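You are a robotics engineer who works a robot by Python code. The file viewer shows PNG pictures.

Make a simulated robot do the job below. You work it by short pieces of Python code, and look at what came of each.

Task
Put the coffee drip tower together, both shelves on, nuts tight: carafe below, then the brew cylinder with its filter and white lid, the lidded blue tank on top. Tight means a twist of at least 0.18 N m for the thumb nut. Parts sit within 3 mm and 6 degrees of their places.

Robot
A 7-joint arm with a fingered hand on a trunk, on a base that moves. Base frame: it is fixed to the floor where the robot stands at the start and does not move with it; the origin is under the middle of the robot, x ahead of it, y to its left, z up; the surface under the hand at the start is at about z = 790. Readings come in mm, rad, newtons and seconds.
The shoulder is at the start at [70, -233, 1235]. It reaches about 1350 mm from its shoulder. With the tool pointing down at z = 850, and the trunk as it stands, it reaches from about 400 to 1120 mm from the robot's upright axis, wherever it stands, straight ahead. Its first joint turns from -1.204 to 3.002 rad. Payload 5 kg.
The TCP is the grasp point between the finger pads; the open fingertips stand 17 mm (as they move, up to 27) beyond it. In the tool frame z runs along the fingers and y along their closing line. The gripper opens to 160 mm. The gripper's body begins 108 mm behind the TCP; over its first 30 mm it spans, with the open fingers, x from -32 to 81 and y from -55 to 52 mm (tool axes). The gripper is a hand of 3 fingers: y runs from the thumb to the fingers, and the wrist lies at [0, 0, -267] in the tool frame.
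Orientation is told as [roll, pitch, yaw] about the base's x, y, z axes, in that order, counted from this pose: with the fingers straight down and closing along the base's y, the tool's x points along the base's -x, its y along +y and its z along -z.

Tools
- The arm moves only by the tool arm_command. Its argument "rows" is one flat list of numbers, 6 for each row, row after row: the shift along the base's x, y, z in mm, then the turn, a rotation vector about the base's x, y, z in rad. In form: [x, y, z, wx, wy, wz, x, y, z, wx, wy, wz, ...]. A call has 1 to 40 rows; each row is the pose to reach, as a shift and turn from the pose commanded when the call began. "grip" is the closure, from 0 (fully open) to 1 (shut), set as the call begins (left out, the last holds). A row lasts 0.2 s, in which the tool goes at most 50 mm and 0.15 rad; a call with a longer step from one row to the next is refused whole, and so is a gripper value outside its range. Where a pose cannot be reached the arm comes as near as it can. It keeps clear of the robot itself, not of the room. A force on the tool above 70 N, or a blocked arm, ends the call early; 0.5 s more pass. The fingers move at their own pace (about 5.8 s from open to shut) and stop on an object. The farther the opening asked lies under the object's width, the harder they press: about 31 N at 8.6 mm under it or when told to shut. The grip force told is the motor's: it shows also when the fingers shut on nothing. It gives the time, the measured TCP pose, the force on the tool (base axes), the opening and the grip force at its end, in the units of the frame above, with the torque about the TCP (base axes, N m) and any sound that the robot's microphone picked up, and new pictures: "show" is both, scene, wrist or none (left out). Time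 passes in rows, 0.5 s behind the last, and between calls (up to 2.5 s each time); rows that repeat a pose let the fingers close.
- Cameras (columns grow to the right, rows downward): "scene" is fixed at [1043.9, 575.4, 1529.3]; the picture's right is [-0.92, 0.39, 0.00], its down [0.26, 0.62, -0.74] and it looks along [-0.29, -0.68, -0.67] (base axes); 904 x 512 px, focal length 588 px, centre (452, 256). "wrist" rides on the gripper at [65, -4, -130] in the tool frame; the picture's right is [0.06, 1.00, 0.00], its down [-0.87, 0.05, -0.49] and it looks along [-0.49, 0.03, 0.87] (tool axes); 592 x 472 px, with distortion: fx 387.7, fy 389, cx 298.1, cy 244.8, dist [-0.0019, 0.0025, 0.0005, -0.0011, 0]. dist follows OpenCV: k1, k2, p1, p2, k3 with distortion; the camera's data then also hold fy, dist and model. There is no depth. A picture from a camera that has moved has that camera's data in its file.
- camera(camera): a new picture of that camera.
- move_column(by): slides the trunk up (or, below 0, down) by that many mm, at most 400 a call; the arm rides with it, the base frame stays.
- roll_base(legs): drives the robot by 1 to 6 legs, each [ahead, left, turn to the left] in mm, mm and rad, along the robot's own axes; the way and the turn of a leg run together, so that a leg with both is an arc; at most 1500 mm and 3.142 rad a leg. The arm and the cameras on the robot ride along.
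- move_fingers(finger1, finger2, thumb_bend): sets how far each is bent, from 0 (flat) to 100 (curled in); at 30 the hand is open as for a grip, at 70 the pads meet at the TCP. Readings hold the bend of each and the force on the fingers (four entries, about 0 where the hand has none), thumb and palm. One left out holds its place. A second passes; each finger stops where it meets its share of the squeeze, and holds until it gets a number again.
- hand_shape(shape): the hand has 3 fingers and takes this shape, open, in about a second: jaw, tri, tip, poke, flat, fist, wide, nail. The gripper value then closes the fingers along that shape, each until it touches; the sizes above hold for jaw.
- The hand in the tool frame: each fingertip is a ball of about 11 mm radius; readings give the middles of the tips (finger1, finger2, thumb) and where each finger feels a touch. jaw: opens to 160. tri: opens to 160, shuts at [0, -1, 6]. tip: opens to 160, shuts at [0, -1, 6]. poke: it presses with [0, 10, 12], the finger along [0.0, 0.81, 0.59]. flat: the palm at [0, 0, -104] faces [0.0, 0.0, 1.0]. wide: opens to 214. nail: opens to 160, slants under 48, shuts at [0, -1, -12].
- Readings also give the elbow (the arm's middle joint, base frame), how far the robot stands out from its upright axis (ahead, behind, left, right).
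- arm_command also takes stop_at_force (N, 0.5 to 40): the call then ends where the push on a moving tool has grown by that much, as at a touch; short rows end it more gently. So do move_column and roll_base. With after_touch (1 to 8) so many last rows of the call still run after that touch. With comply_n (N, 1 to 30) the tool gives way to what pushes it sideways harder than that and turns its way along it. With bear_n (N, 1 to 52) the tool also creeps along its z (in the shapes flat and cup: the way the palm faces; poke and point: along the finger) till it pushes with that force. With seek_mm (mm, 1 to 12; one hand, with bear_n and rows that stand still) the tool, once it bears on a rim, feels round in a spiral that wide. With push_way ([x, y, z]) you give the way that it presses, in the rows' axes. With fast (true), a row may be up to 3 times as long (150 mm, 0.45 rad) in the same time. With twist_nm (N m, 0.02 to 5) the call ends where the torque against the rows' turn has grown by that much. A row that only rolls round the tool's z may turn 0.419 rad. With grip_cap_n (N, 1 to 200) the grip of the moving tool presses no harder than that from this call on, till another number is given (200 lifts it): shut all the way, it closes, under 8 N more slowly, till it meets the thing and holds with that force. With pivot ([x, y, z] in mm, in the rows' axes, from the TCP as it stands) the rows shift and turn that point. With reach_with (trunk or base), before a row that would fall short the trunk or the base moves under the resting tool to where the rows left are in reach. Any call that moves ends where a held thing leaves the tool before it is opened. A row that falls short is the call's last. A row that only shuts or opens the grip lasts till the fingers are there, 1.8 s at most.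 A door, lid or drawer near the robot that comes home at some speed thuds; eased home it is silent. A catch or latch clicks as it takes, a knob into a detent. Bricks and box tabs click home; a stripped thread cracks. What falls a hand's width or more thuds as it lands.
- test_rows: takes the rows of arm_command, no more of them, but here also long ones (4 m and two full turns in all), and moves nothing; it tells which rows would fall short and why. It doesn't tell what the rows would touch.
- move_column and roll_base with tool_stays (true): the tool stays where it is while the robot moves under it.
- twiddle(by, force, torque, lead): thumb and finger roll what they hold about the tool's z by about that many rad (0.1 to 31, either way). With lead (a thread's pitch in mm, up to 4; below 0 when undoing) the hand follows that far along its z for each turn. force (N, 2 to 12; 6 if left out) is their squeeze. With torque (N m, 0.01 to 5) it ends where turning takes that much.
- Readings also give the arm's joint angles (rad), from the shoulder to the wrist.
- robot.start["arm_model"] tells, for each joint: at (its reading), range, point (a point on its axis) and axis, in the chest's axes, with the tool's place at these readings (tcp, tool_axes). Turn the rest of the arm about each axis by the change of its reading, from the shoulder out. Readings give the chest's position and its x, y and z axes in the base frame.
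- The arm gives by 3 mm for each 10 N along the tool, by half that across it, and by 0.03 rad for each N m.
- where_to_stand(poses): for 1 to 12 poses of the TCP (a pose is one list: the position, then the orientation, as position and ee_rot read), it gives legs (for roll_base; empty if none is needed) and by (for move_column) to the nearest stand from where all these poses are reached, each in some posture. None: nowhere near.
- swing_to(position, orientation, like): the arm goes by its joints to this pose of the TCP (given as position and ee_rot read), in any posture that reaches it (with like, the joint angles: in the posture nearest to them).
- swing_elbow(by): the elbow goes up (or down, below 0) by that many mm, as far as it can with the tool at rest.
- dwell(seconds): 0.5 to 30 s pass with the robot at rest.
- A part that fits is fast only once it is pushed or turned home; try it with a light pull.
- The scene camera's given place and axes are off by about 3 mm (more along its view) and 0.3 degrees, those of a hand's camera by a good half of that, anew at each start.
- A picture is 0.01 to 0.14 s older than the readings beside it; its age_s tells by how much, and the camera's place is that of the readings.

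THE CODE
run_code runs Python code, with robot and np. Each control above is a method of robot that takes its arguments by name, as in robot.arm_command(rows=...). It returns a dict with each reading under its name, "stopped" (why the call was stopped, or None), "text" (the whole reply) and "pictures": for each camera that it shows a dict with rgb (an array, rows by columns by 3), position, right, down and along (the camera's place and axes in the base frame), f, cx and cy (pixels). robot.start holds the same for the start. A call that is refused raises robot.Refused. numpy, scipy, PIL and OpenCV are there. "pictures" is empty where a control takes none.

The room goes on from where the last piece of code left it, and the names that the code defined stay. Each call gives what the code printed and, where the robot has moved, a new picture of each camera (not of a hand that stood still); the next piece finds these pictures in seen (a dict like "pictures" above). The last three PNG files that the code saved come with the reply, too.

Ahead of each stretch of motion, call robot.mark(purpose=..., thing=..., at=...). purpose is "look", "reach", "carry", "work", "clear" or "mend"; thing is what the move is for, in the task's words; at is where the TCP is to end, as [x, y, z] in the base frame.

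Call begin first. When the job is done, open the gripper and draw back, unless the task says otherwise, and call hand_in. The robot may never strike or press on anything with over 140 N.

Request:
begin()

```text
The code runs in /workdir/runs/start0.
time: 0.0
position: [688.3, -69.2, 1069.2]
ee_rot: [0.0, -0.002, -0.001]
ft_force: [-0.3, -0.2, 0.0]
wrist_torque: [-0.02, 0.01, -0.01]
grip_width: 160.0
finger_force: 0.1
shape: jaw
bend: [30.0, 30.0, 30.0]
finger forces: [0.1, 0.0, 0.0, 0.0, 0.0, 0.0]
fingertips: [[14.9, 90.3, 6.6], [-15.4, 89.8, 7.4], [-0.4, -92.1, 5.0]]
joint angles: [2.014, 0.487, -1.775, 1.894, -1.459, 0.379, 1.388]
elbow: [537.7, -465.8, 1450.8]
trunk travel left (down, up): [-625.0, 315.0]
robot x, y, heading: [0.3, -0.3, -0.001]
stands out: [743.0, 282.0, 280.0, 551.0]
chest position: [-10.4, -4.0, 1237.0]
chest axes: [[1.0, 0.0, 0.0085], [0.0, 1.0, 0.003], [-0.0085, -0.003, 1.0]]
at 0 s; pictures: scene, wrist
```

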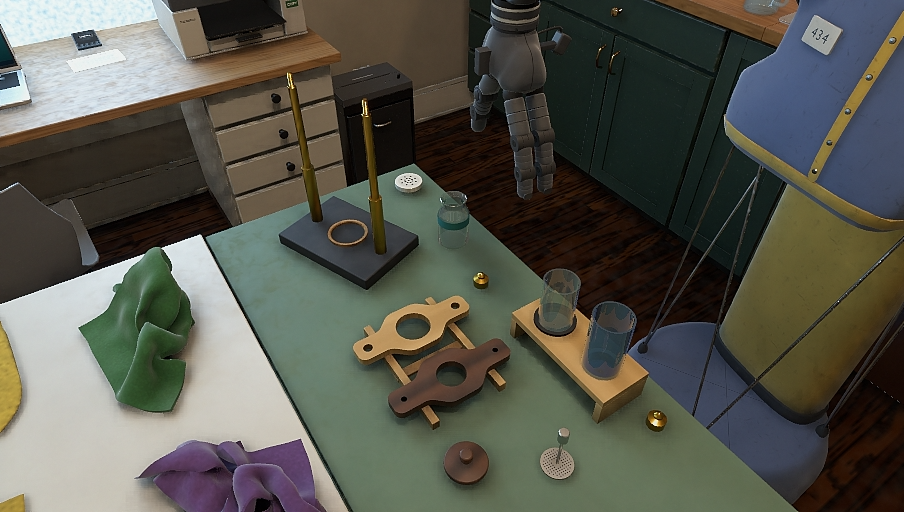

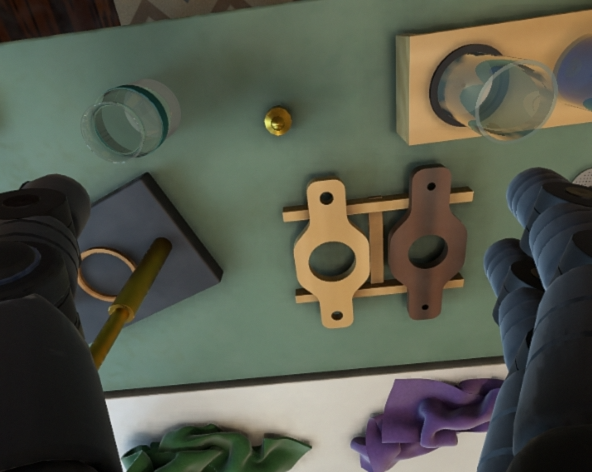

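```python
from PIL import Image
import cv2, json
s=robot.start
print(s.keys())
for k,v in s.items():
    if k not in('pictures','text'): print(k,v)
for c,p in s['pictures'].items():
    print(c,{k:v for k,v in p.items() if k!='rgb'})
def crop(p,box,sc,name):
    im=Image.fromarray(p['rgb'] if isinstance(p,dict) else p).crop(box)
    im=im.resize((int(im.width*sc),int(im.height*sc)),Image.BICUBIC); im.save(name)
S0=s['pictures']['scene'];W0=s['pictures']['wrist']
crop(S0,(260,50,520,310),4,'a.png')
crop(S0,(330,250,690,500),3.5,'b.png')
crop(W0,(0,0,592,472),2,'c.png')
```

```text
dict_keys(['stopped', 'text', 'time', 'position', 'ee_rot', 'ft_force', 'wrist_torque', 'grip_width', 'finger_force', 'shape', 'bend', 'finger forces', 'fingertips', 'joint angles', 'elbow', 'trunk travel left (down, up)', 'robot x, y, heading', 'stands out', 'chest position', 'chest axes', 'pictures', 'arm_model'])
stopped None
time 0.0
position [688.3, -69.2, 1069.2]
ee_rot [0.0, -0.002, -0.001]
ft_force [-0.3, -0.2, 0.0]
wrist_torque [-0.02, 0.01, -0.01]
grip_width 160.0
finger_force 0.1
shape jaw
bend [30.0, 30.0, 30.0]
finger forces [0.1, 0.0, 0.0, 0.0, 0.0, 0.0]
fingertips [[14.9, 90.3, 6.6], [-15.4, 89.8, 7.4], [-0.4, -92.1, 5.0]]
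joint angles [2.014, 0.487, -1.775, 1.894, -1.459, 0.379, 1.388]
elbow [537.7, -465.8, 1450.8]
trunk travel left (down, up) [-625.0, 315.0]
robot x, y, heading [0.3, -0.3, -0.001]
stands out [743.0, 282.0, 280.0, 551.0]
chest position [-10.4, -4.0, 1237.0]
chest axes [[1.0, 0.0, 0.0085], [0.0, 1.0, 0.003], [-0.0085, -0.003, 1.0]]
arm_model {'at': [2.01411, 0.48782, -1.77517, 1.89438, -1.45892, 0.37856, 1.38719], 'range': [[-1.15192, 2.96706], [-0.40143, 2.56563], [-2.56563, 2.56563], [0.03491, 2.51327], [-1.46608, 1.46608], [-2.00713, 2.00713], [-3.00197, 3.00197]], 'point': [[80.5, -141.5, -1.7], [80.5, -229.5, -1.4], [215.5, -308.2, 61.5], [549.4, -459.4, 208.6], [677.7, -54.8, 174.3], [710.6, -61.7, 86.3], [709.7, -62.0, 31.3]], 'axis': [[0.0, -1.0, 0.003], [0.4212, -0.0027, -0.907], [0.8012, -0.4675, 0.3735], [-0.3262, 0.182, 0.9276], [0.9192, -0.1681, 0.3562], [0.183, 0.9831, -0.0081], [-0.0155, -0.0054, -0.9999]], 'slides': [False, False, False, False, False, False, False], 'tcp': [706.4, -63.1, -180.4], 'tool_axes': [[-0.9999, 0.0005, 0.0155], [0.0004, 1.0, -0.0054], [-0.0155, -0.0054, -0.9999]]}
scene {'position': array([1043.9,  575.4, 1529.3]), 'right': array([-0.9213,  0.3889,  0.    ]), 'down': array([ 0.2611,  0.6185, -0.7411]), 'along': array([-0.2883, -0.6828, -0.6714]), 'f': 588.4, 'cx': 452.0, 'cy': 256.0, 'age_s': 0.074}
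wrist {'position': array([ 622.6,  -73.4, 1199.9]), 'right': array([-6.28e-02,  9.98e-01,  4.00e-04]), 'down': array([0.8688, 0.0545, 0.4922]), 'along': array([ 0.4911,  0.0312, -0.8706]), 'f': 387.7, 'cx': 298.1, 'cy': 244.8, 'fy': 389.0, 'dist': array([-0.0019,  0.0025,  0.0005, -0.0011,  0.    ]), 'model': 'radial', 'age_s': 0.038}
at 0 s; pictures: a.png, b.png, c.png
```

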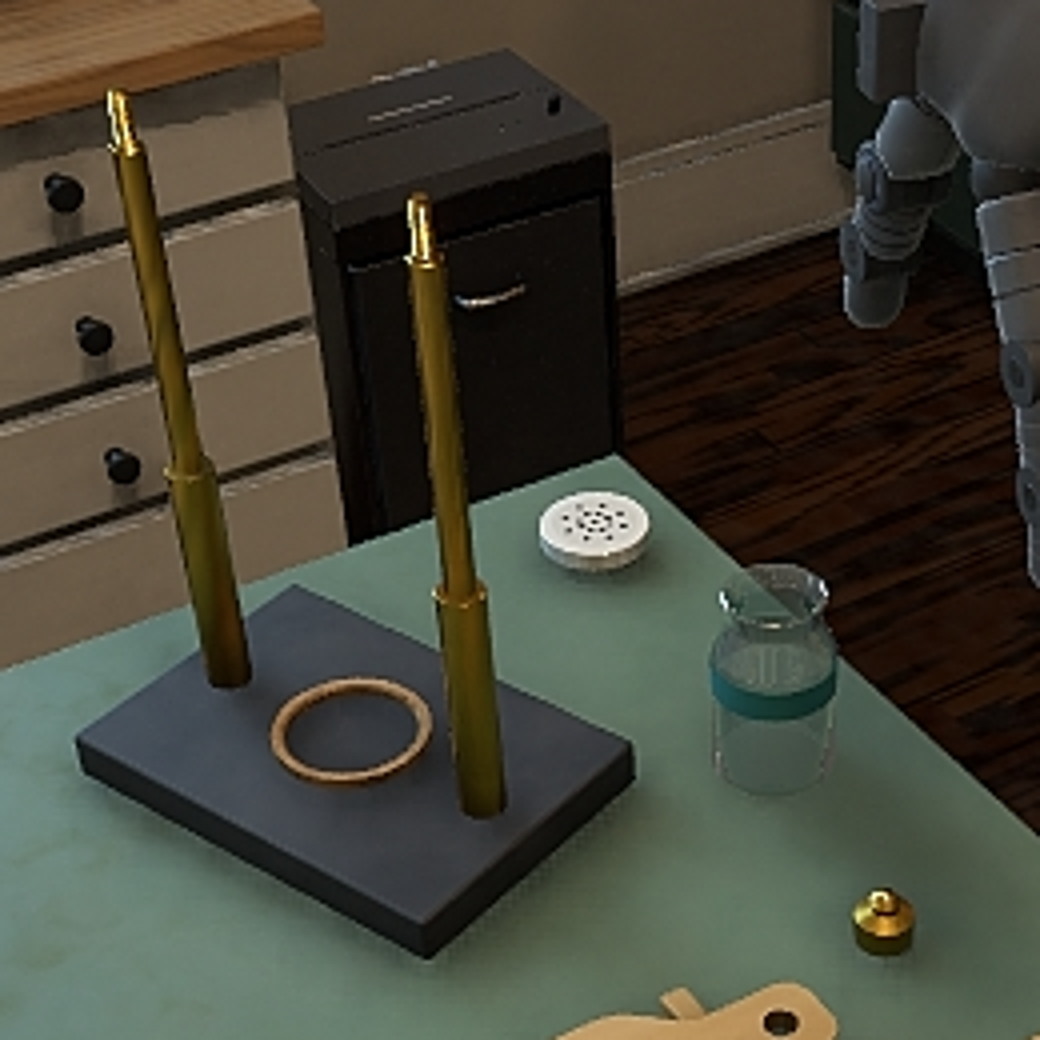

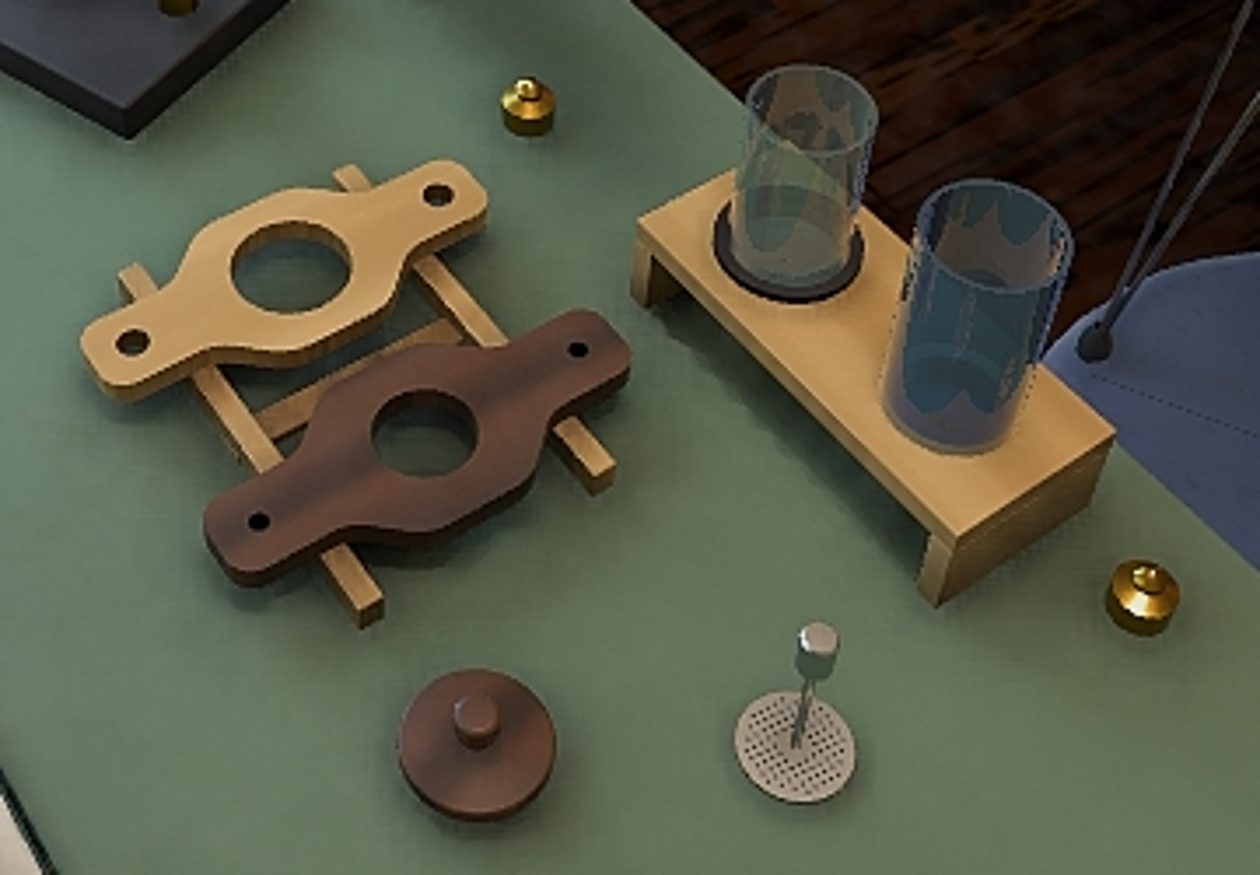

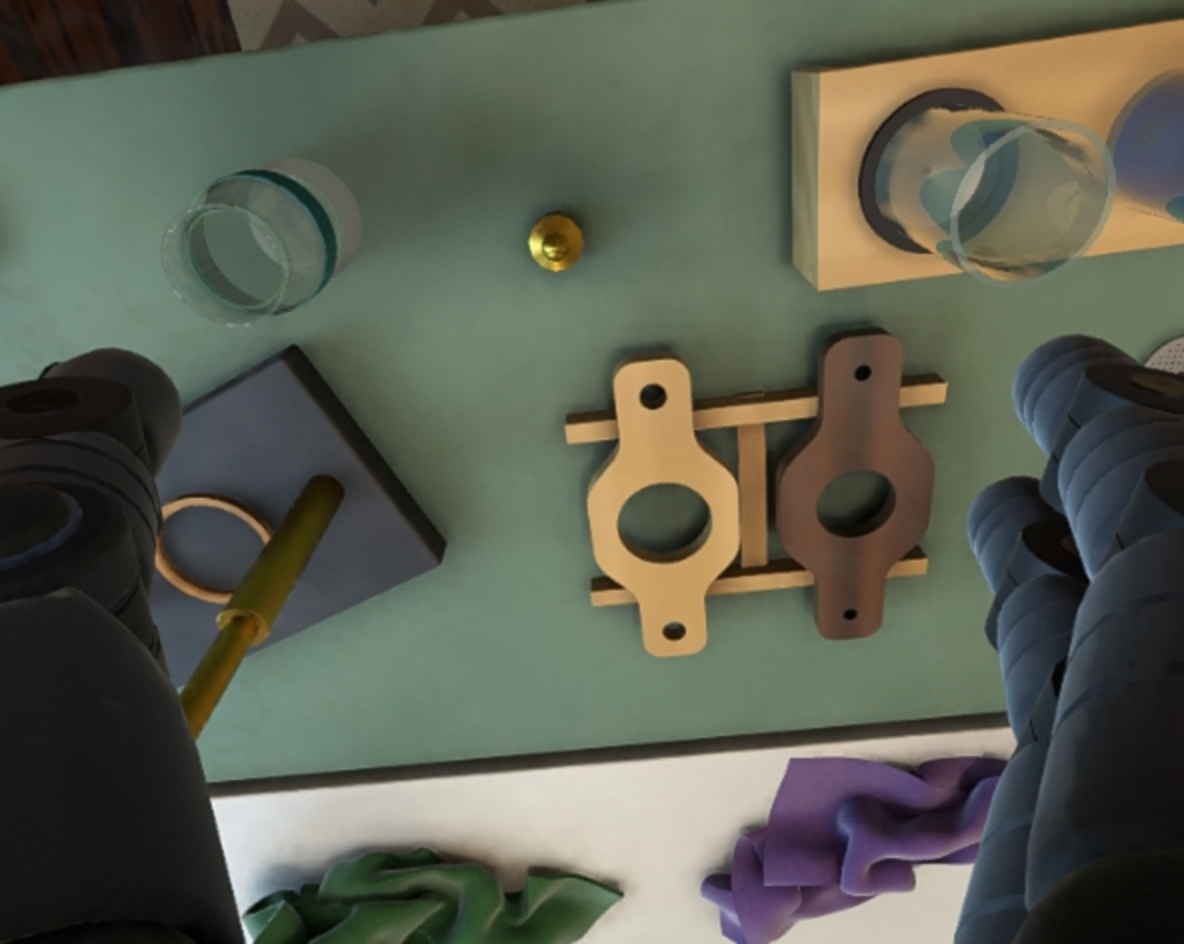

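```python
from PIL import ImageDraw
from scipy.spatial.transform import Rotation as Rot
from scipy.optimize import least_squares
np.set_printoptions(precision=2,suppress=True,linewidth=150)
def camR(p):
    R=np.array([p['right'],p['down'],p['along']],float)
    u,_,vt=np.linalg.svd(R); return u@vt
def K(p): return np.array([[p['f'],0,p['cx']],[0,p.get('fy',p['f']),p['cy']],[0,0,1.]])
def D(p): return np.array(p.get('dist',np.zeros(5)),float)
def ray(p,u,v):
    x=cv2.undistortPoints(np.array([[[u,v]]],float),K(p),D(p))[0,0]
    d=camR(p).T@np.array([x[0],x[1],1.]); return np.array(p['position'],float),d/np.linalg.norm(d)
def atz(p,u,v,z):
    o,d=ray(p,u,v); return o+d*(z-o[2])/d[2]
def proj(p,X):
    X=np.atleast_2d(np.array(X,float)); Xc=(X-p['position'])@camR(p).T
    return cv2.projectPoints(Xc,np.zeros(3),np.zeros(3),K(p),D(p))[0][:,0,:]
def tri(*obs):
    A=np.zeros((3,3));b=np.zeros(3);rs=[]
    for p,u,v in obs:
        o,d=ray(p,u,v);M=np.eye(3)-np.outer(d,d);A+=M;b+=M@o;rs.append((o,M))
    X=np.linalg.solve(A,b); return X,[round(float(np.linalg.norm(M@(X-o))),1) for o,M in rs]
def zoom(p,box,sc,name=None,pts=None,grid=10,gamma=1.0,curves=None):
    a=p['rgb']
    if gamma!=1: a=(255*(a/255.)**gamma).astype(np.uint8)
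    im=Image.fromarray(a).crop(box); im=im.resize((int(im.width*sc),int(im.height*sc)),Image.BICUBIC)
    d=ImageDraw.Draw(im)
    f=lambda u,v:((u+.5-box[0])*sc,(v+.5-box[1])*sc)
    if grid:
        for u in range(-(-box[0]//grid)*grid,box[2],grid):
            x=f(u,0)[0]; d.line([x,0,x,8],fill='yellow'); d.text((x+2,8),str(u),fill='yellow')
        for v in range(-(-box[1]//grid)*grid,box[3],grid):
            y=f(0,v)[1]; d.line([0,y,8,y],fill='yellow'); d.text((10,y-5),str(v),fill='yellow')
    if pts is not None:
        for u,v in pts:
            x,y=f(u,v); d.line([x-4,y,x+4,y],fill='red'); d.line([x,y-4,x,y+4],fill='red')
    if curves is not None:
        for c in curves:
            for u,v in proj(p,c):
                x,y=f(u,v); d.ellipse([x-1,y-1,x+1,y+1],fill='red')
    if name: im.save(name)
    return im
def circ(c,r,n=36):
    t=np.linspace(0,2*np.pi,n,endpoint=False); return np.c_[c[0]+r*np.cos(t),c[1]+r*np.sin(t),np.full(n,c[2])]
def side(ims,name):
    W=sum(i.width for i in ims);H=max(i.height for i in ims);o=Image.new('RGB',(W,H));x=0
    for i in ims:o.paste(i,(x,0));x+=i.width
    o.save(name)
A=lambda x,y:(260+x/4-.5,50+y/4-.5)
B=lambda x,y:(330+x/3.5-.5,250+y/3.5-.5)
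C=lambda x,y:(x/2-.5,y/2-.5)
for n,a,c in [('L hole near',B(437,194),C(652,396)),('L hole far',B(133,342),C(674,631)),('D hole near',B(578,349),C(863,373)),('D hole far',B(259,521),C(850,614)),
 ('nut top',B(527,86),C(555,246)),('base corner1',A(632,745),C(279,355)),('base corner2',A(425,927),C(438,563)),('rack c',B(637,219),C(819,290)),('carafe top',A(775,596),C(226,265)),('cyl top',B(812,110),C(1032,200)),('shoulder',A(460,595),C(243,626))]:
    print(n,*tri((S0,*a),(W0,*c)))
r1=robot.camera(camera='scene')['pictures']['scene']
print(np.abs(r1['rgb'].astype(int)-S0['rgb']).mean())
```

```text
L hole near [780.48 -35.11 817.37] [1.4, 1.4]
L hole far [938.44  -5.6  816.88] [1.4, 1.4]
D hole near [760.16  73.93 817.76] [1.0, 1.0]
D hole far [918.11 102.88 816.63] [1.2, 1.2]
nut top [707.75 -89.69 812.27] [1.8, 1.8]
base corner1 [ 772.54 -232.36  810.17] [1.3, 1.3]
base corner2 [ 898.69 -153.05  810.83] [0.3, 0.3]
rack c [712.79  34.72 842.1 ] [1.1, 1.1]
carafe top [ 706.09 -216.02  889.47] [1.4, 1.4]
cyl top [657.57  74.41 926.07] [1.3, 1.3]
shoulder [ 851.82 -215.38  932.62] [0.9, 0.9]
0.7936795665099557
at 0 s; pictures: none, as the robot has not moved
```

```python
def avg(cam,n=4):
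    ps=[robot.camera(camera=cam)['pictures'][cam] for i in range(n)]
    q=dict(ps[-1]); q['rgb']=np.mean([p['rgb'] for p in ps],0).round().astype(np.uint8); return q
S0=avg('scene');W0=avg('wrist')
side([zoom(S0,(275,65,335,230),6),zoom(S0,(345,90,405,260),6),zoom(S0,(385,160,495,300),6)],'a.png')
zoom(S0,(505,260,675,440),7,'b.png',gamma=.8)
zoom(S0,(435,420,585,495),9,'c.png',gamma=.8)
```

```text
at 0 s; pictures: a.png, b.png, c.png
```

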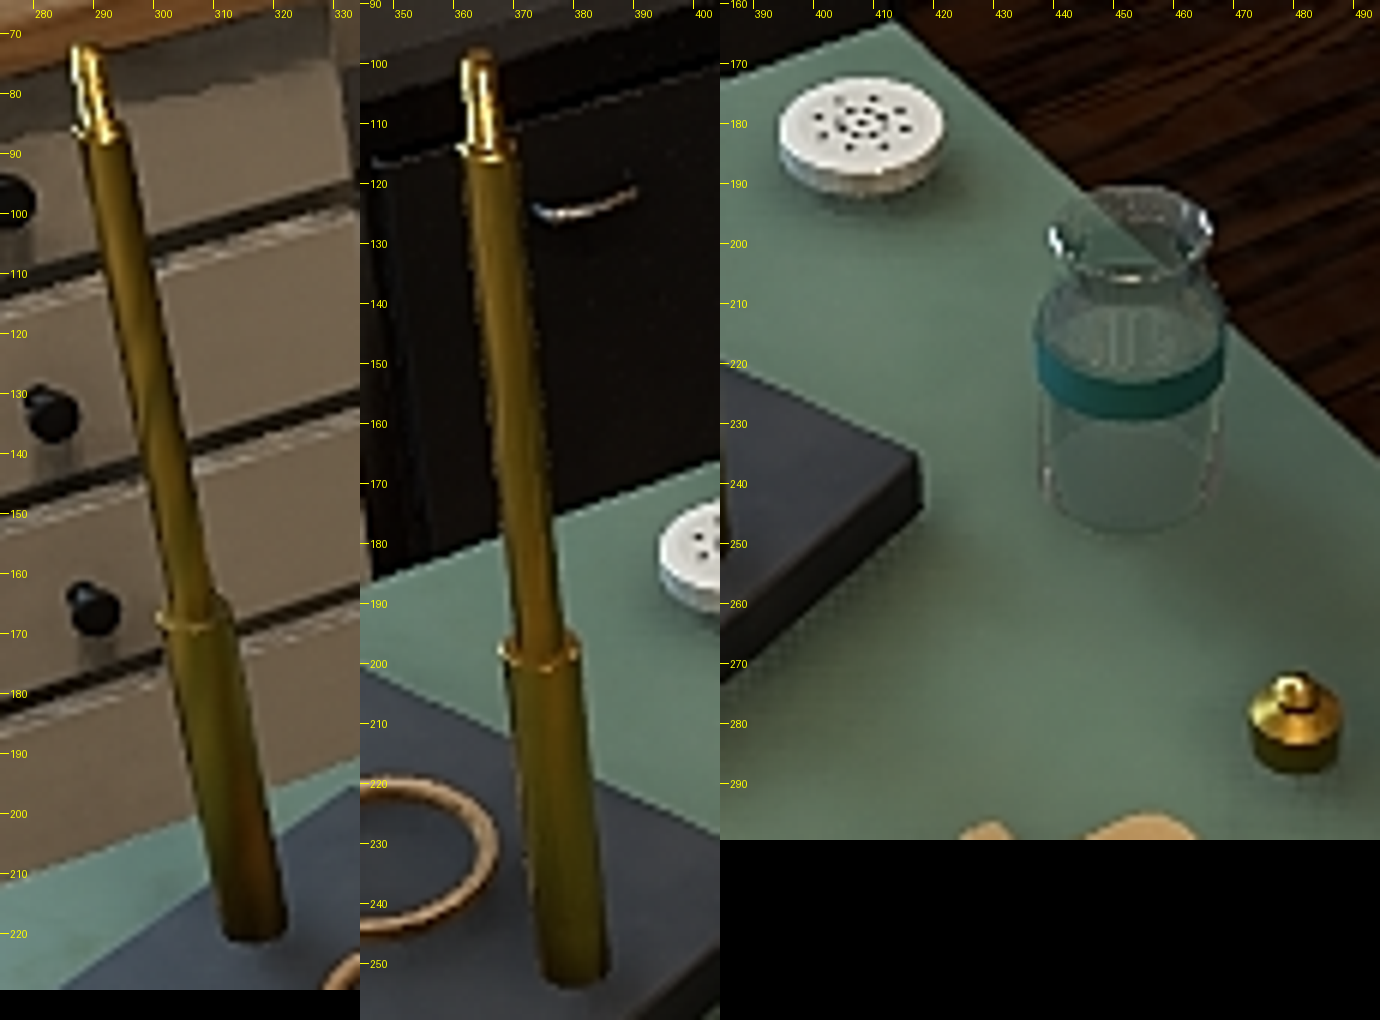

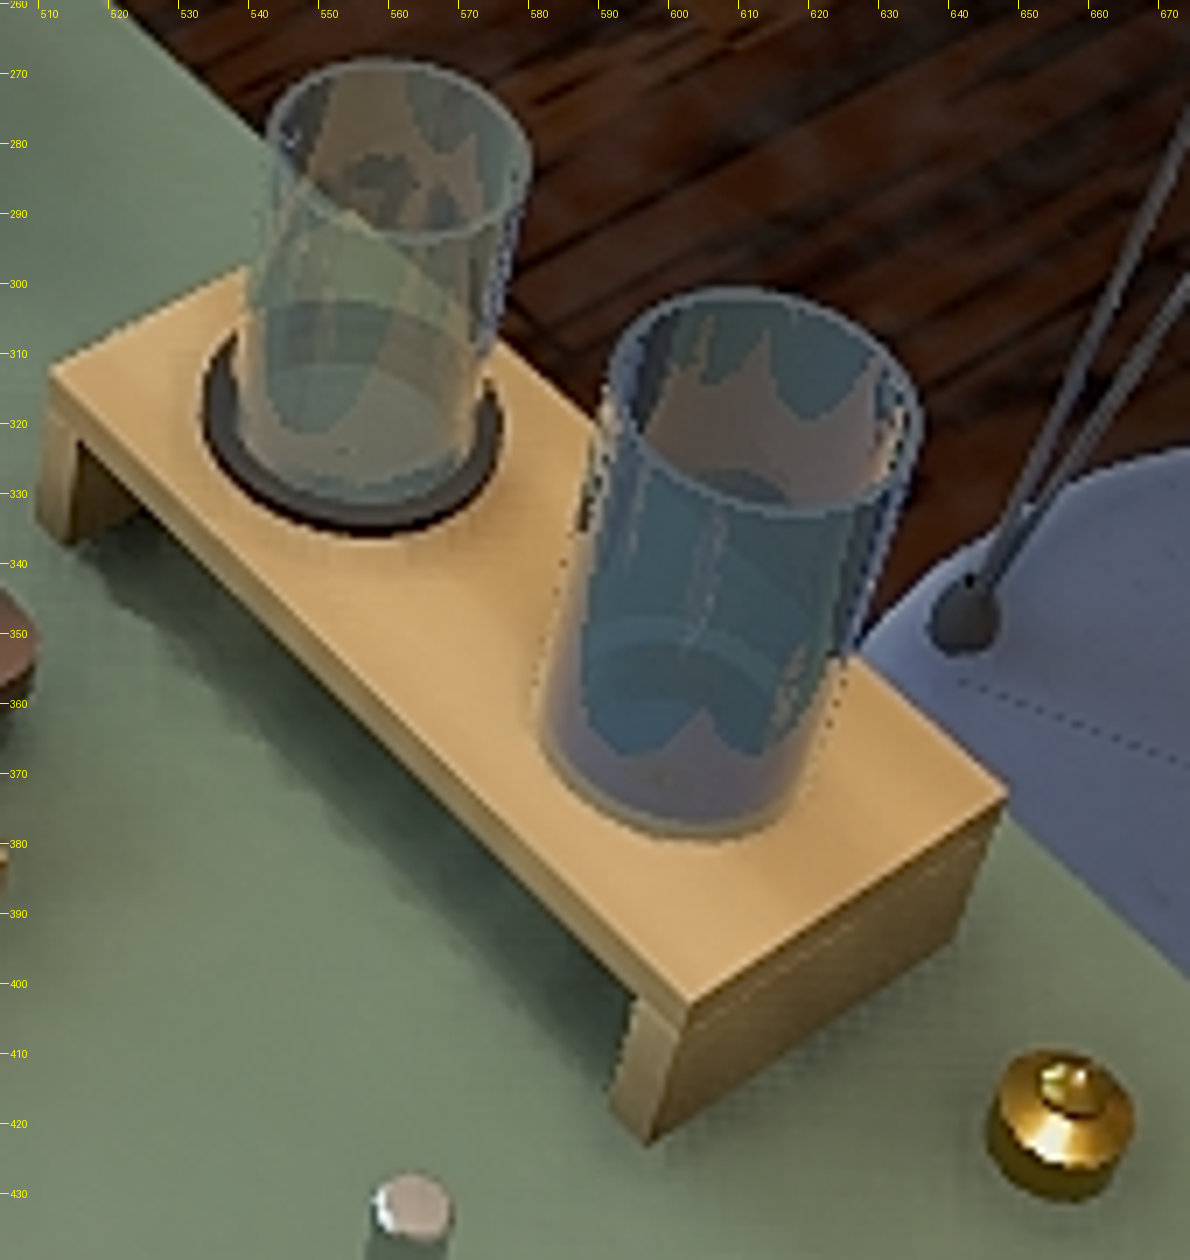

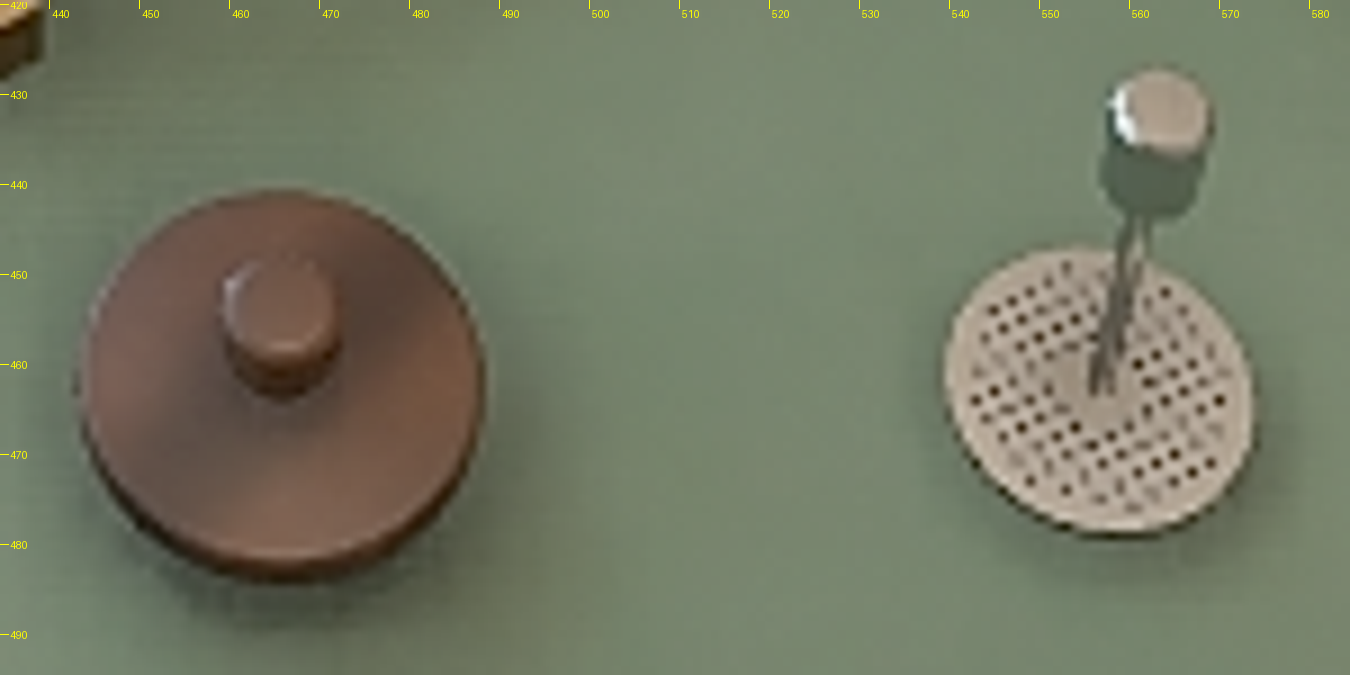

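```python
def zon(p,u,v,xy):
    o,d=ray(p,u,v); t=((np.array(xy[:2])-o[:2])@d[:2])/(d[:2]@d[:2]); return o+t*d
def mmpp(p,X): return ((np.array(X)-p['position'])@camR(p)[2])/p['f']
ZT=792
# table height from vertical edges
print('base corner bottom',zon(S0,*A(428,959),[898.7,-153]))
print('rack leg',zon(S0,509.5,333.5,[712.8,34.7]))
pA=atz(S0,380.2,250.5,810);pB=atz(S0,316.7,218,810)
print('posts',pA,pB,np.linalg.norm(pA-pB),(pA+pB)/2, np.degrees(np.arctan2(*(pB-pA)[1::-1])))
print('ring',atz(S0,*A(351,730),813),(435-268)/4*mmpp(S0,(pA+pB)/2),(416-287)/4*mmpp(S0,(pA+pB)/2))
for n,uv,p,w in [('shA',(374.3,197.5),pA,13),('sh2A',(365.5,114.3),pA,9.3),('topA',(363.7,98.3),pA,5.3),('shB',(306.6,166.5),pB,12),('sh2B',(290.7,86.5),pB,8.5),('topB',(288.4,72.7),pB,5)]:
    X=zon(S0,*uv,p);print(n,X,w*mmpp(S0,X))
X=atz(S0,407.9,180,803);print('white lid',X,27.5*mmpp(S0,X))
X=atz(S0,452.5,238.5,ZT);print('carafe',X,31*mmpp(S0,X+[0,0,50]),zon(S0,452.7,198.3,X),28*mmpp(S0,X+[0,0,100]))
X=atz(S0,480.3,283.3,ZT);print('nut1',X,15*mmpp(S0,X),zon(S0,480.3,278.5,X),zon(S0,480.3,272.5,X))
X=atz(S0,654.7,423,ZT);print('nut2',X,19.5*mmpp(S0,X))
X=atz(S0,556.6,462.7,ZT+2);print('filter',X,34*mmpp(S0,X));Y=zon(S0,563.4,431.8,X);print(Y,11.7*mmpp(S0,Y),zon(S0,562,439,X))
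X=atz(S0,465.8,461.3,ZT+12);print('brown lid',X,45*mmpp(S0,X));Y=zon(S0,465.7,453.5,X);print(Y,13*mmpp(S0,Y))
X=atz(S0,554.8,318.7,845);print('collar',X,43*mmpp(S0,X));Y=zon(S0,561.3,281,X);print(Y,37.6*mmpp(S0,Y))
X=atz(S0,601.5,362,843);print('tank',X,40*mmpp(S0,X));Y=zon(S0,613.7,316.7,X);print(Y,43.6*mmpp(S0,Y))
zoom(W0,(275,155,480,335),6,'a.png')
zoom(W0,(70,65,200,175),8,'b.png')
zoom(W0,(390,5,592,150),6,'c.png')
```

```text
base corner bottom [ 899.47 -153.15  791.52]
rack leg [713.53  34.25 790.56]
posts [ 850.91 -221.38  810.  ] [ 936.3  -361.52  810.  ] 164.10785677423726 [ 893.6  -291.45  810.  ] -58.64535412321445
ring [ 893.2  -292.95  813.  ] 79.33480073725882 61.28257062937957
shA [ 851.06 -221.42  930.72] 22.12688141046259
sh2A [ 850.58 -221.3  1087.53] 14.166149071065616
topA [ 850.65 -221.32 1114.  ] 7.91304735118043
shB [ 936.24 -361.51  929.73] 21.88841458429791
sh2B [ 936.5  -361.54 1085.91] 13.988785973895501
topB [ 935.85 -361.47 1109.73] 8.09397880390272
white lid [ 724.78 -423.64  803.  ] 58.968954870864565
carafe [ 706.89 -220.39  792.  ] 58.054836113961336 [ 706.61 -220.27  888.14] 50.83921894303699
nut1 [709.13 -88.37 792.  ] 26.6324032254109 [709.47 -88.54 803.89] [709.89 -88.75 818.49]
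nut2 [599.44 263.29 792.  ] 27.712866669471904
filter [759.55 262.6  794.  ] 45.60239016797809
[759.99 262.2  870.35] 14.676212499441277 [759.73 262.44 853.58]
brown lid [873.28 218.31 804.  ] 59.64798888429828
[873.69 218.12 824.01] 16.935166901114282
collar [659.6  74.8 845. ] 66.64766413225982
[659.72  74.71 926.96] 54.7633743923042
tank [638.63 172.48 843.  ] 57.96584434232159
[638.86 172.26 940.57] 58.335529419331394
at 0 s; pictures: a.png, b.png, c.png
```

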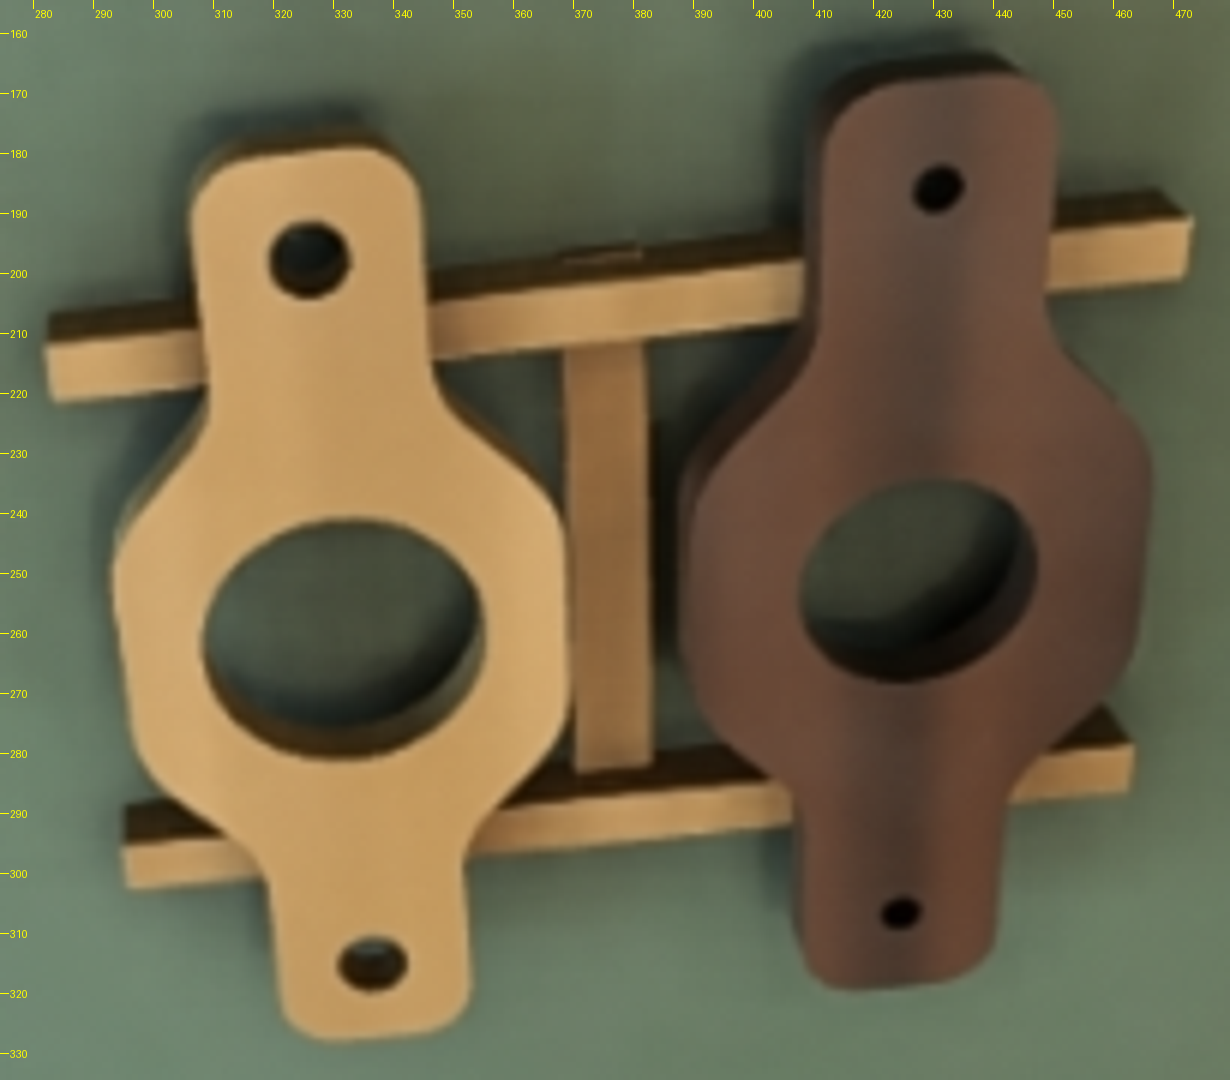

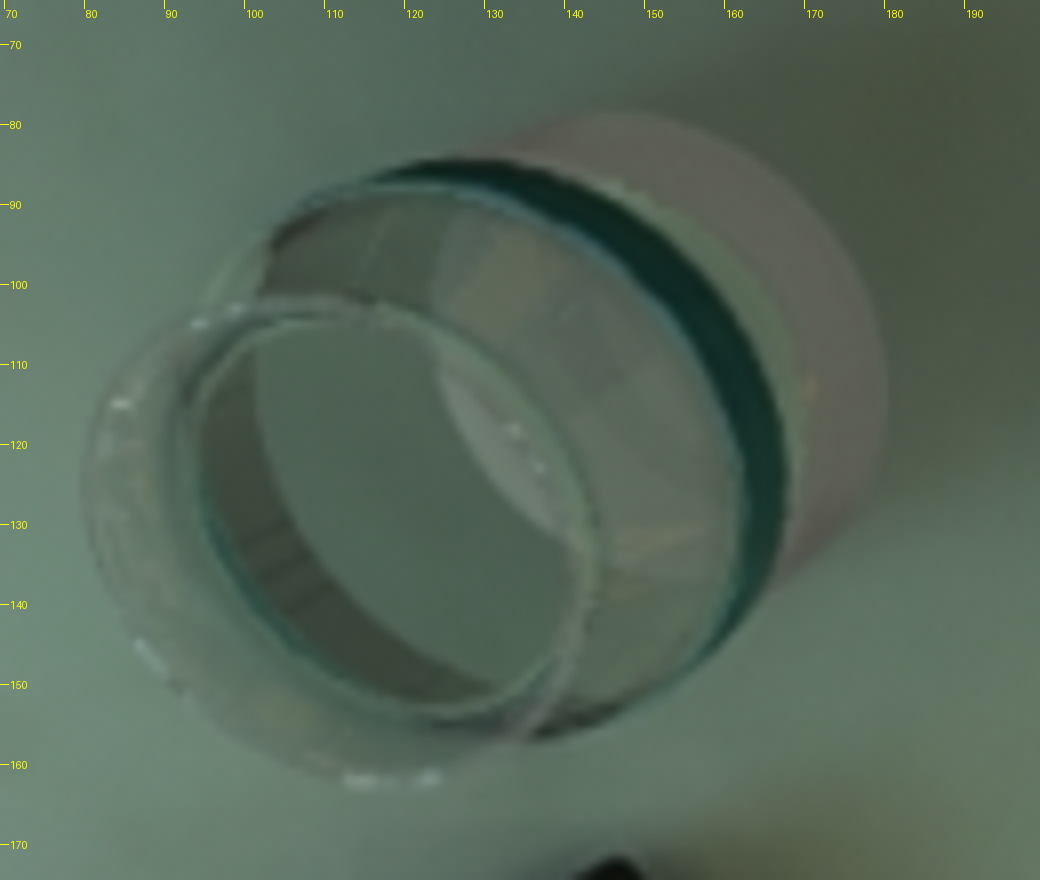

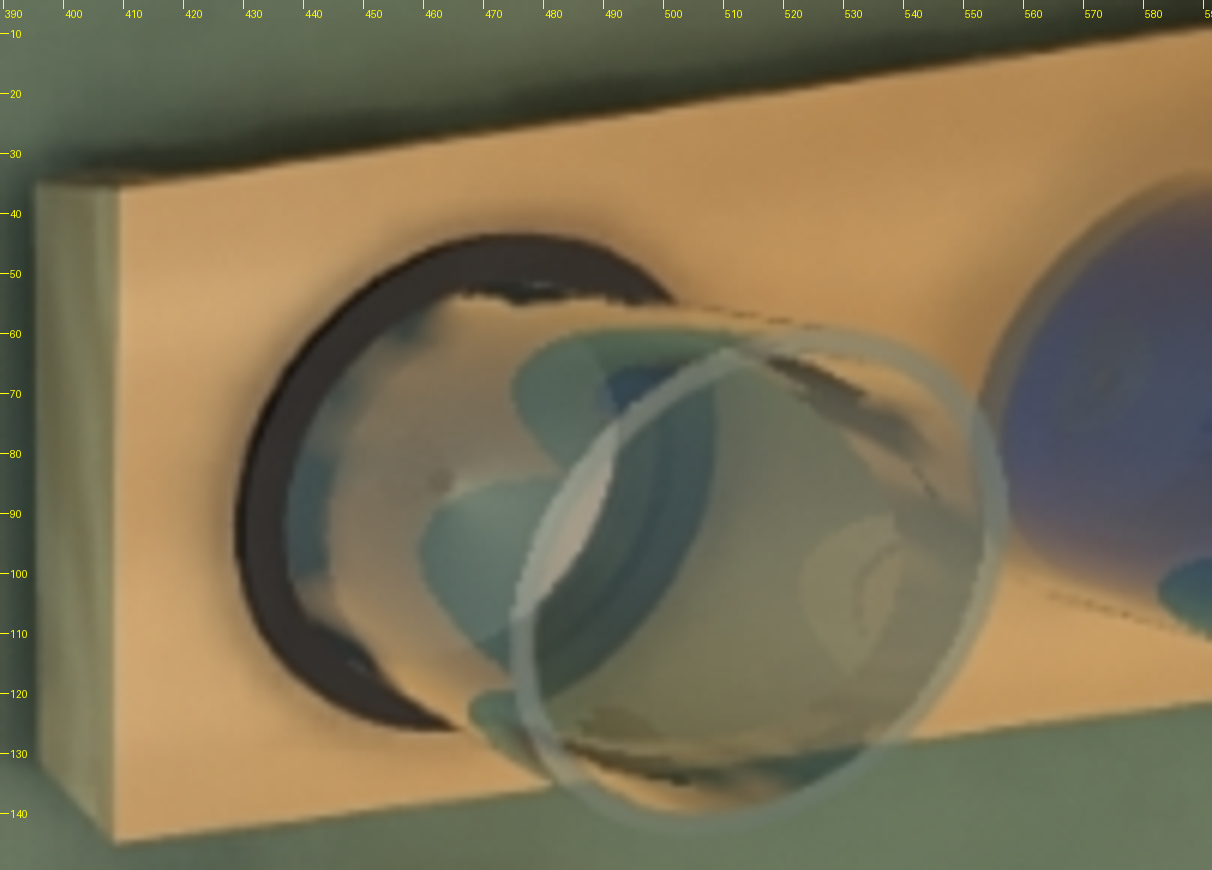

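```python
R0=np.diag([-1.,1,-1])
def Rt(e): return Rot.from_euler('xyz',e).as_matrix()@R0
def eul(R): return Rot.from_matrix(R@R0.T).as_euler('xyz')
def ori(yaw,pitch=0,roll=0): return Rt(np.radians([roll,pitch,yaw]))
last=robot.camera(camera='scene')
print(last.keys())
last=robot.start
def test(*wps):
    p0=np.array(last['position']);Rc=Rt(last['ee_rot']);rows=[]
    for p,R in wps: rows+=list(np.array(p)-p0)+list(Rot.from_matrix(R@Rc.T).as_rotvec())
    return robot.test_rows(rows=[float(x) for x in rows])['text']
for wp in [((706,-218,850),ori(-18)),((893,-290,1130),ori(-18)),((893,-290,870),ori(-18)),((893,-290,1140),ori(-58,9)),((893,-290,1270),ori(-20)),((935,-360,1170),ori(-20)),((600,263,800),ori(0)),((725,-423,800),ori(-40))]:
    print(wp[0],test(wp))
poses=[[706,-218,850,0,0,-.3],[893,-290,1140,0,.15,-1],[893,-290,1280,0,0,-.3],[600,263,800,0,0,0],[725,-423,800,0,0,-.5],[873,218,810,0,0,0]]
print(robot.where_to_stand(poses=poses)['text'])
zoom(S0,(455,0,595,205),6,'a.png',gamma=.6)
for n,pts in [('L',[(325.9,197.5),(336.6,315),(308,261),(355.5,260),(293,252),(369.3,256),(319.3,197.8),(333,197.3),(306.5,198),(345,195)]),('D',[(430.8,185.8),(424.6,306.5),(407.6,253),(447.4,249),(389,250),(465,245),(426.6,186.2),(435,185.5)])]:
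    P=np.array([atz(W0,*q,817) for q in pts]);print(n,P[:2],np.linalg.norm(P[::2]-P[1::2],axis=1))
```

```text
dict_keys(['stopped', 'text', 'taken', 'pictures'])
(706, -218, 850) every row is in reach
fingertips at the last pose, as now bent (base frame): [[721.0, -127.0, 842.0], [749.0, -136.0, 842.0], [679.0, -305.0, 844.0]]
(893, -290, 1130) every row is in reach
fingertips at the last pose, as now bent (base frame): [[908.0, -199.0, 1122.0], [936.0, -208.0, 1122.0], [866.0, -377.0, 1124.0]]
(893, -290, 870) every row is in reach
fingertips at the last pose, as now bent (base frame): [[908.0, -199.0, 862.0], [936.0, -208.0, 862.0], [866.0, -377.0, 864.0]]
(893, -290, 1140) every row is in reach
fingertips at the last pose, as now bent (base frame): [[962.0, -228.0, 1134.0], [978.0, -253.0, 1129.0], [816.0, -337.0, 1134.0]]
(893, -290, 1270) every row is in reach
fingertips at the last pose, as now bent (base frame): [[911.0, -200.0, 1262.0], [939.0, -210.0, 1262.0], [863.0, -376.0, 1264.0]]
(935, -360, 1170) every row is in reach
fingertips at the last pose, as now bent (base frame): [[953.0, -270.0, 1162.0], [981.0, -280.0, 1162.0], [905.0, -446.0, 1164.0]]
(600, 263, 800) every row is in reach
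fingertips at the last pose, as now bent (base frame): [[586.0, 354.0, 792.0], [616.0, 354.0, 792.0], [601.0, 172.0, 794.0]]
(725, -423, 800) every row is in reach
fingertips at the last pose, as now bent (base frame): [[773.0, -344.0, 792.0], [796.0, -363.0, 792.0], [667.0, -493.0, 794.0]]
legs: [[75.0, 0.0, 0.0]]
by: 0.0
L [[779.38 -33.8  817.  ]
 [936.93  -4.71 817.  ]] [160.21  55.14  88.18  14.55  40.87]
D [[759.38  74.5  817.  ]
 [916.65 103.43 817.  ]] [159.92  45.14  85.99   8.71]
at 0 s; pictures: scene, wrist, a.png
```

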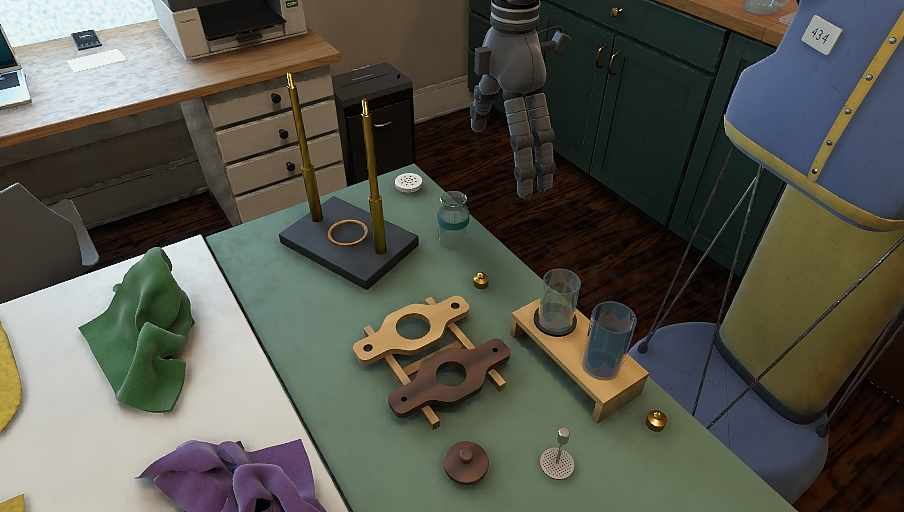

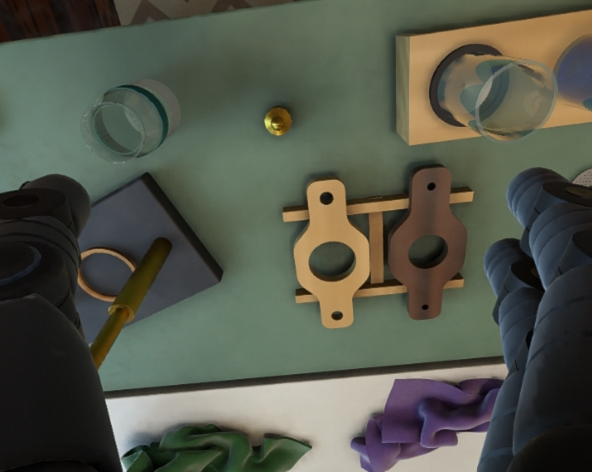

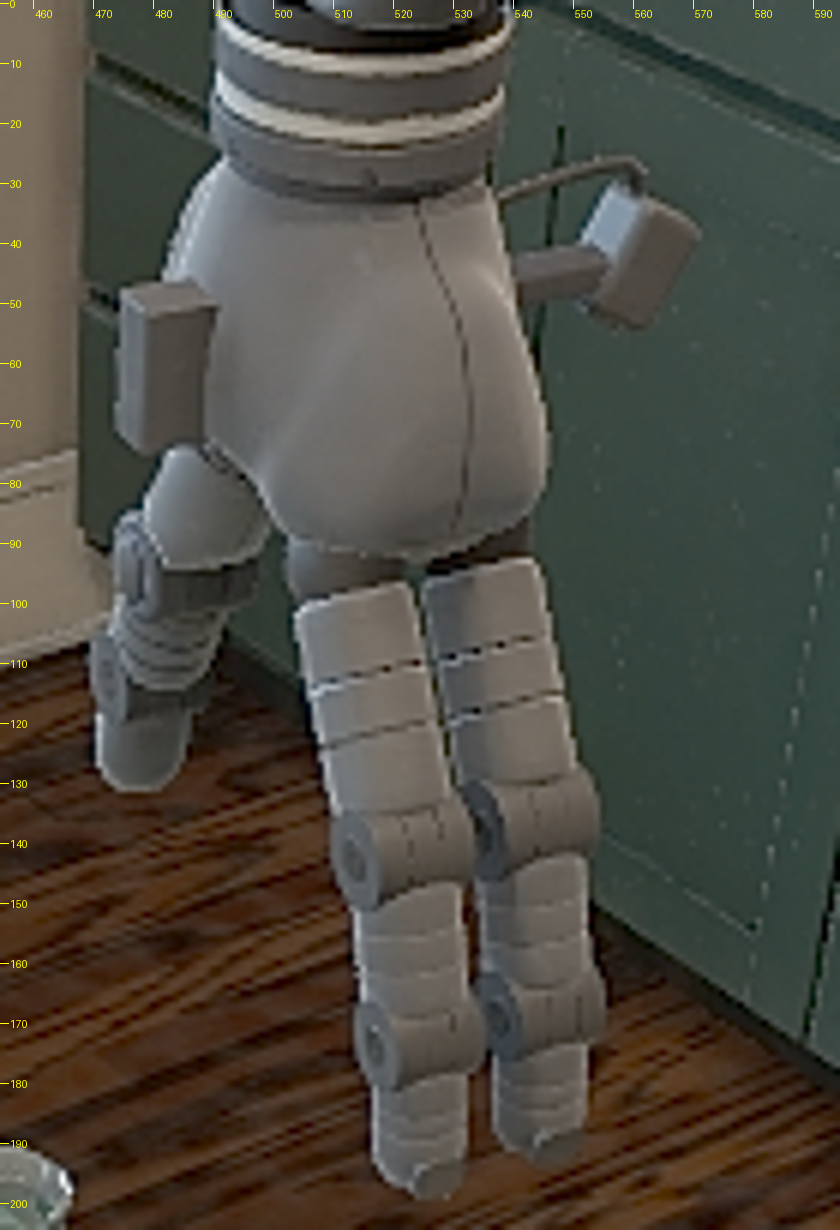

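```python
from scipy.ndimage import gaussian_filter1d
cmd={'p':np.array(robot.start['position'],float),'R':Rt([0,0,0])}
pics=[];log=[]
def brief(r):
    ks=['time','position','ee_rot','ft_force','wrist_torque','grip_width','finger_force','finger forces','fingertips','joint angles']
    known=set(robot.start.keys())
    print('|'.join(f"{k[:9]}={r.get(k)}" for k in ks),'STOP:' ,r.get('stopped'),{k:v for k,v in r.items() if k not in known})
def took(r,q=False):
    global last
    last=r;log.append({k:v for k,v in r.items() if k!='pictures'})
    for c,p in r.get('pictures',{}).items():
        p['tcp']=np.array(r['position']);p['rot']=r['ee_rot'];p['cam']=c
    if not q: brief(r)
    return r
def path(wps,v=200,w=0.65,blend=25,hold=0,nmin=2):
    P=[np.zeros(6)]
    for p,R in wps:
        rv=P[-1][3:] if R is None else Rot.from_matrix(R@cmd['R'].T).as_rotvec()
        P.append(np.r_[np.array(p,float)-cmd['p'],rv])
    P=np.array(P);d=np.diff(P,axis=0)
    T=np.maximum(np.maximum(np.linalg.norm(d[:,:3],axis=1)/v,np.linalg.norm(d[:,3:],axis=1)/w),1e-4)
    t=np.r_[0,np.cumsum(T)];N=1000;ts=np.linspace(0,t[-1],N)
    Q=np.array([np.interp(ts,t,P[:,i]) for i in range(6)]).T
    if len(wps)>1 and blend>0:
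        E=np.r_[2*Q[0]-Q[:0:-1],Q,2*Q[-1]-Q[-2::-1]]
        Q=gaussian_filter1d(E,min(blend/v/t[-1]*N,N/5),axis=0)[N-1:2*N-1]
    n=max(nmin,int(np.ceil(t[-1]/0.2))+2)
    wv=np.minimum(1,np.minimum(np.arange(1,n+1),np.arange(n,0,-1))/3.)
    u=np.cumsum(wv)/wv.sum()*t[-1]
    rows=np.array([np.interp(u,ts,Q[:,i]) for i in range(6)]).T;rows[-1]=P[-1]
    if hold: rows=np.r_[rows,np.tile(rows[-1],(hold,1))]
    return rows
def run(rows,q=False,**kw):
    rows=np.array(rows,float).reshape(-1,6)
    r=took(robot.arm_command(rows=[round(float(x),5) for x in rows.ravel()],**kw),q)
    if r['stopped'] or any(k in kw for k in('bear_n','comply_n')): sync()
    else:
        cmd['p']=cmd['p']+rows[-1,:3];cmd['R']=Rot.from_rotvec(rows[-1,3:]).as_matrix()@cmd['R']
    return r
def sync(): cmd['p']=np.array(last['position'],float);cmd['R']=Rt(last['ee_rot'])
def go(*wps,v=200,w=0.65,blend=25,hold=0,nmin=2,**kw): return run(path(wps,v,w,blend,hold,nmin),**kw)
def still(n=1,**kw): return run(np.zeros((n,6)),**kw)
def mark(purpose,thing,at): robot.mark(purpose=purpose,thing=thing,at=[round(float(x),1) for x in at])
def snap(cam='wrist',n=3):
    p=avg(cam,n);p['tcp']=np.array(last['position']);p['rot']=last['ee_rot'];p['cam']=cam;p['tips']=np.array(last['fingertips']);return p
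W0['tcp']=np.array(robot.start['position']);W0['rot']=robot.start['ee_rot'];W0['cam']='wrist';S0['cam']='scene'
mark('reach','carafe',(706,-218,850))
go(((700,-190,1010),ori(-14)),((706,-218,945),ori(-18)),v=130,grip=0.38)
W1=snap();S1=snap('scene')
print({k:v for k,v in W1.items() if k!='rgb'})
```

```text
time=3.0|position=[705.6, -216.4, 942.5]|ee_rot=[0.002, -0.005, -0.315]|ft_force=[-0.1, -0.2, -0.1]|wrist_tor=[0.0, 0.0, -0.01]|grip_widt=97.8|finger_fo=0.1|finger fo=[0.0, 0.0, 0.0, 0.1, 0.1, 0.1]|fingertip=[[14.6, 59.3, 6.0], [-15.0, 58.7, 6.1], [0.2, -61.8, 5.7]]|joint ang=[2.047, 0.66, -2.122, 1.948, -1.211, 0.258, 1.545] STOP: None {"joints allow a turn about the tool's z of": [1.396, -4.538]}
{'position': array([ 641.9, -200.4, 1071.7]), 'right': array([0.25, 0.97, 0.  ]), 'down': array([ 0.84, -0.22,  0.49]), 'along': array([ 0.48, -0.12, -0.87]), 'f': 387.7, 'cx': 298.1, 'cy': 244.8, 'fy': 389.0, 'dist': array([-0.,  0.,  0., -0.,  0.]), 'model': 'radial', 'age_s': 0.034, 'tcp': array([ 705.6, -216.4,  942.5]), 'rot': [0.002, -0.005, -0.315], 'cam': 'wrist', 'tips': array([[ 14.6,  59.3,   6. ],
       [-15. ,  58.7,   6.1],
       [  0.2, -61.8,   5.7]])}
at 3 s; pictures: scene, wrist
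```

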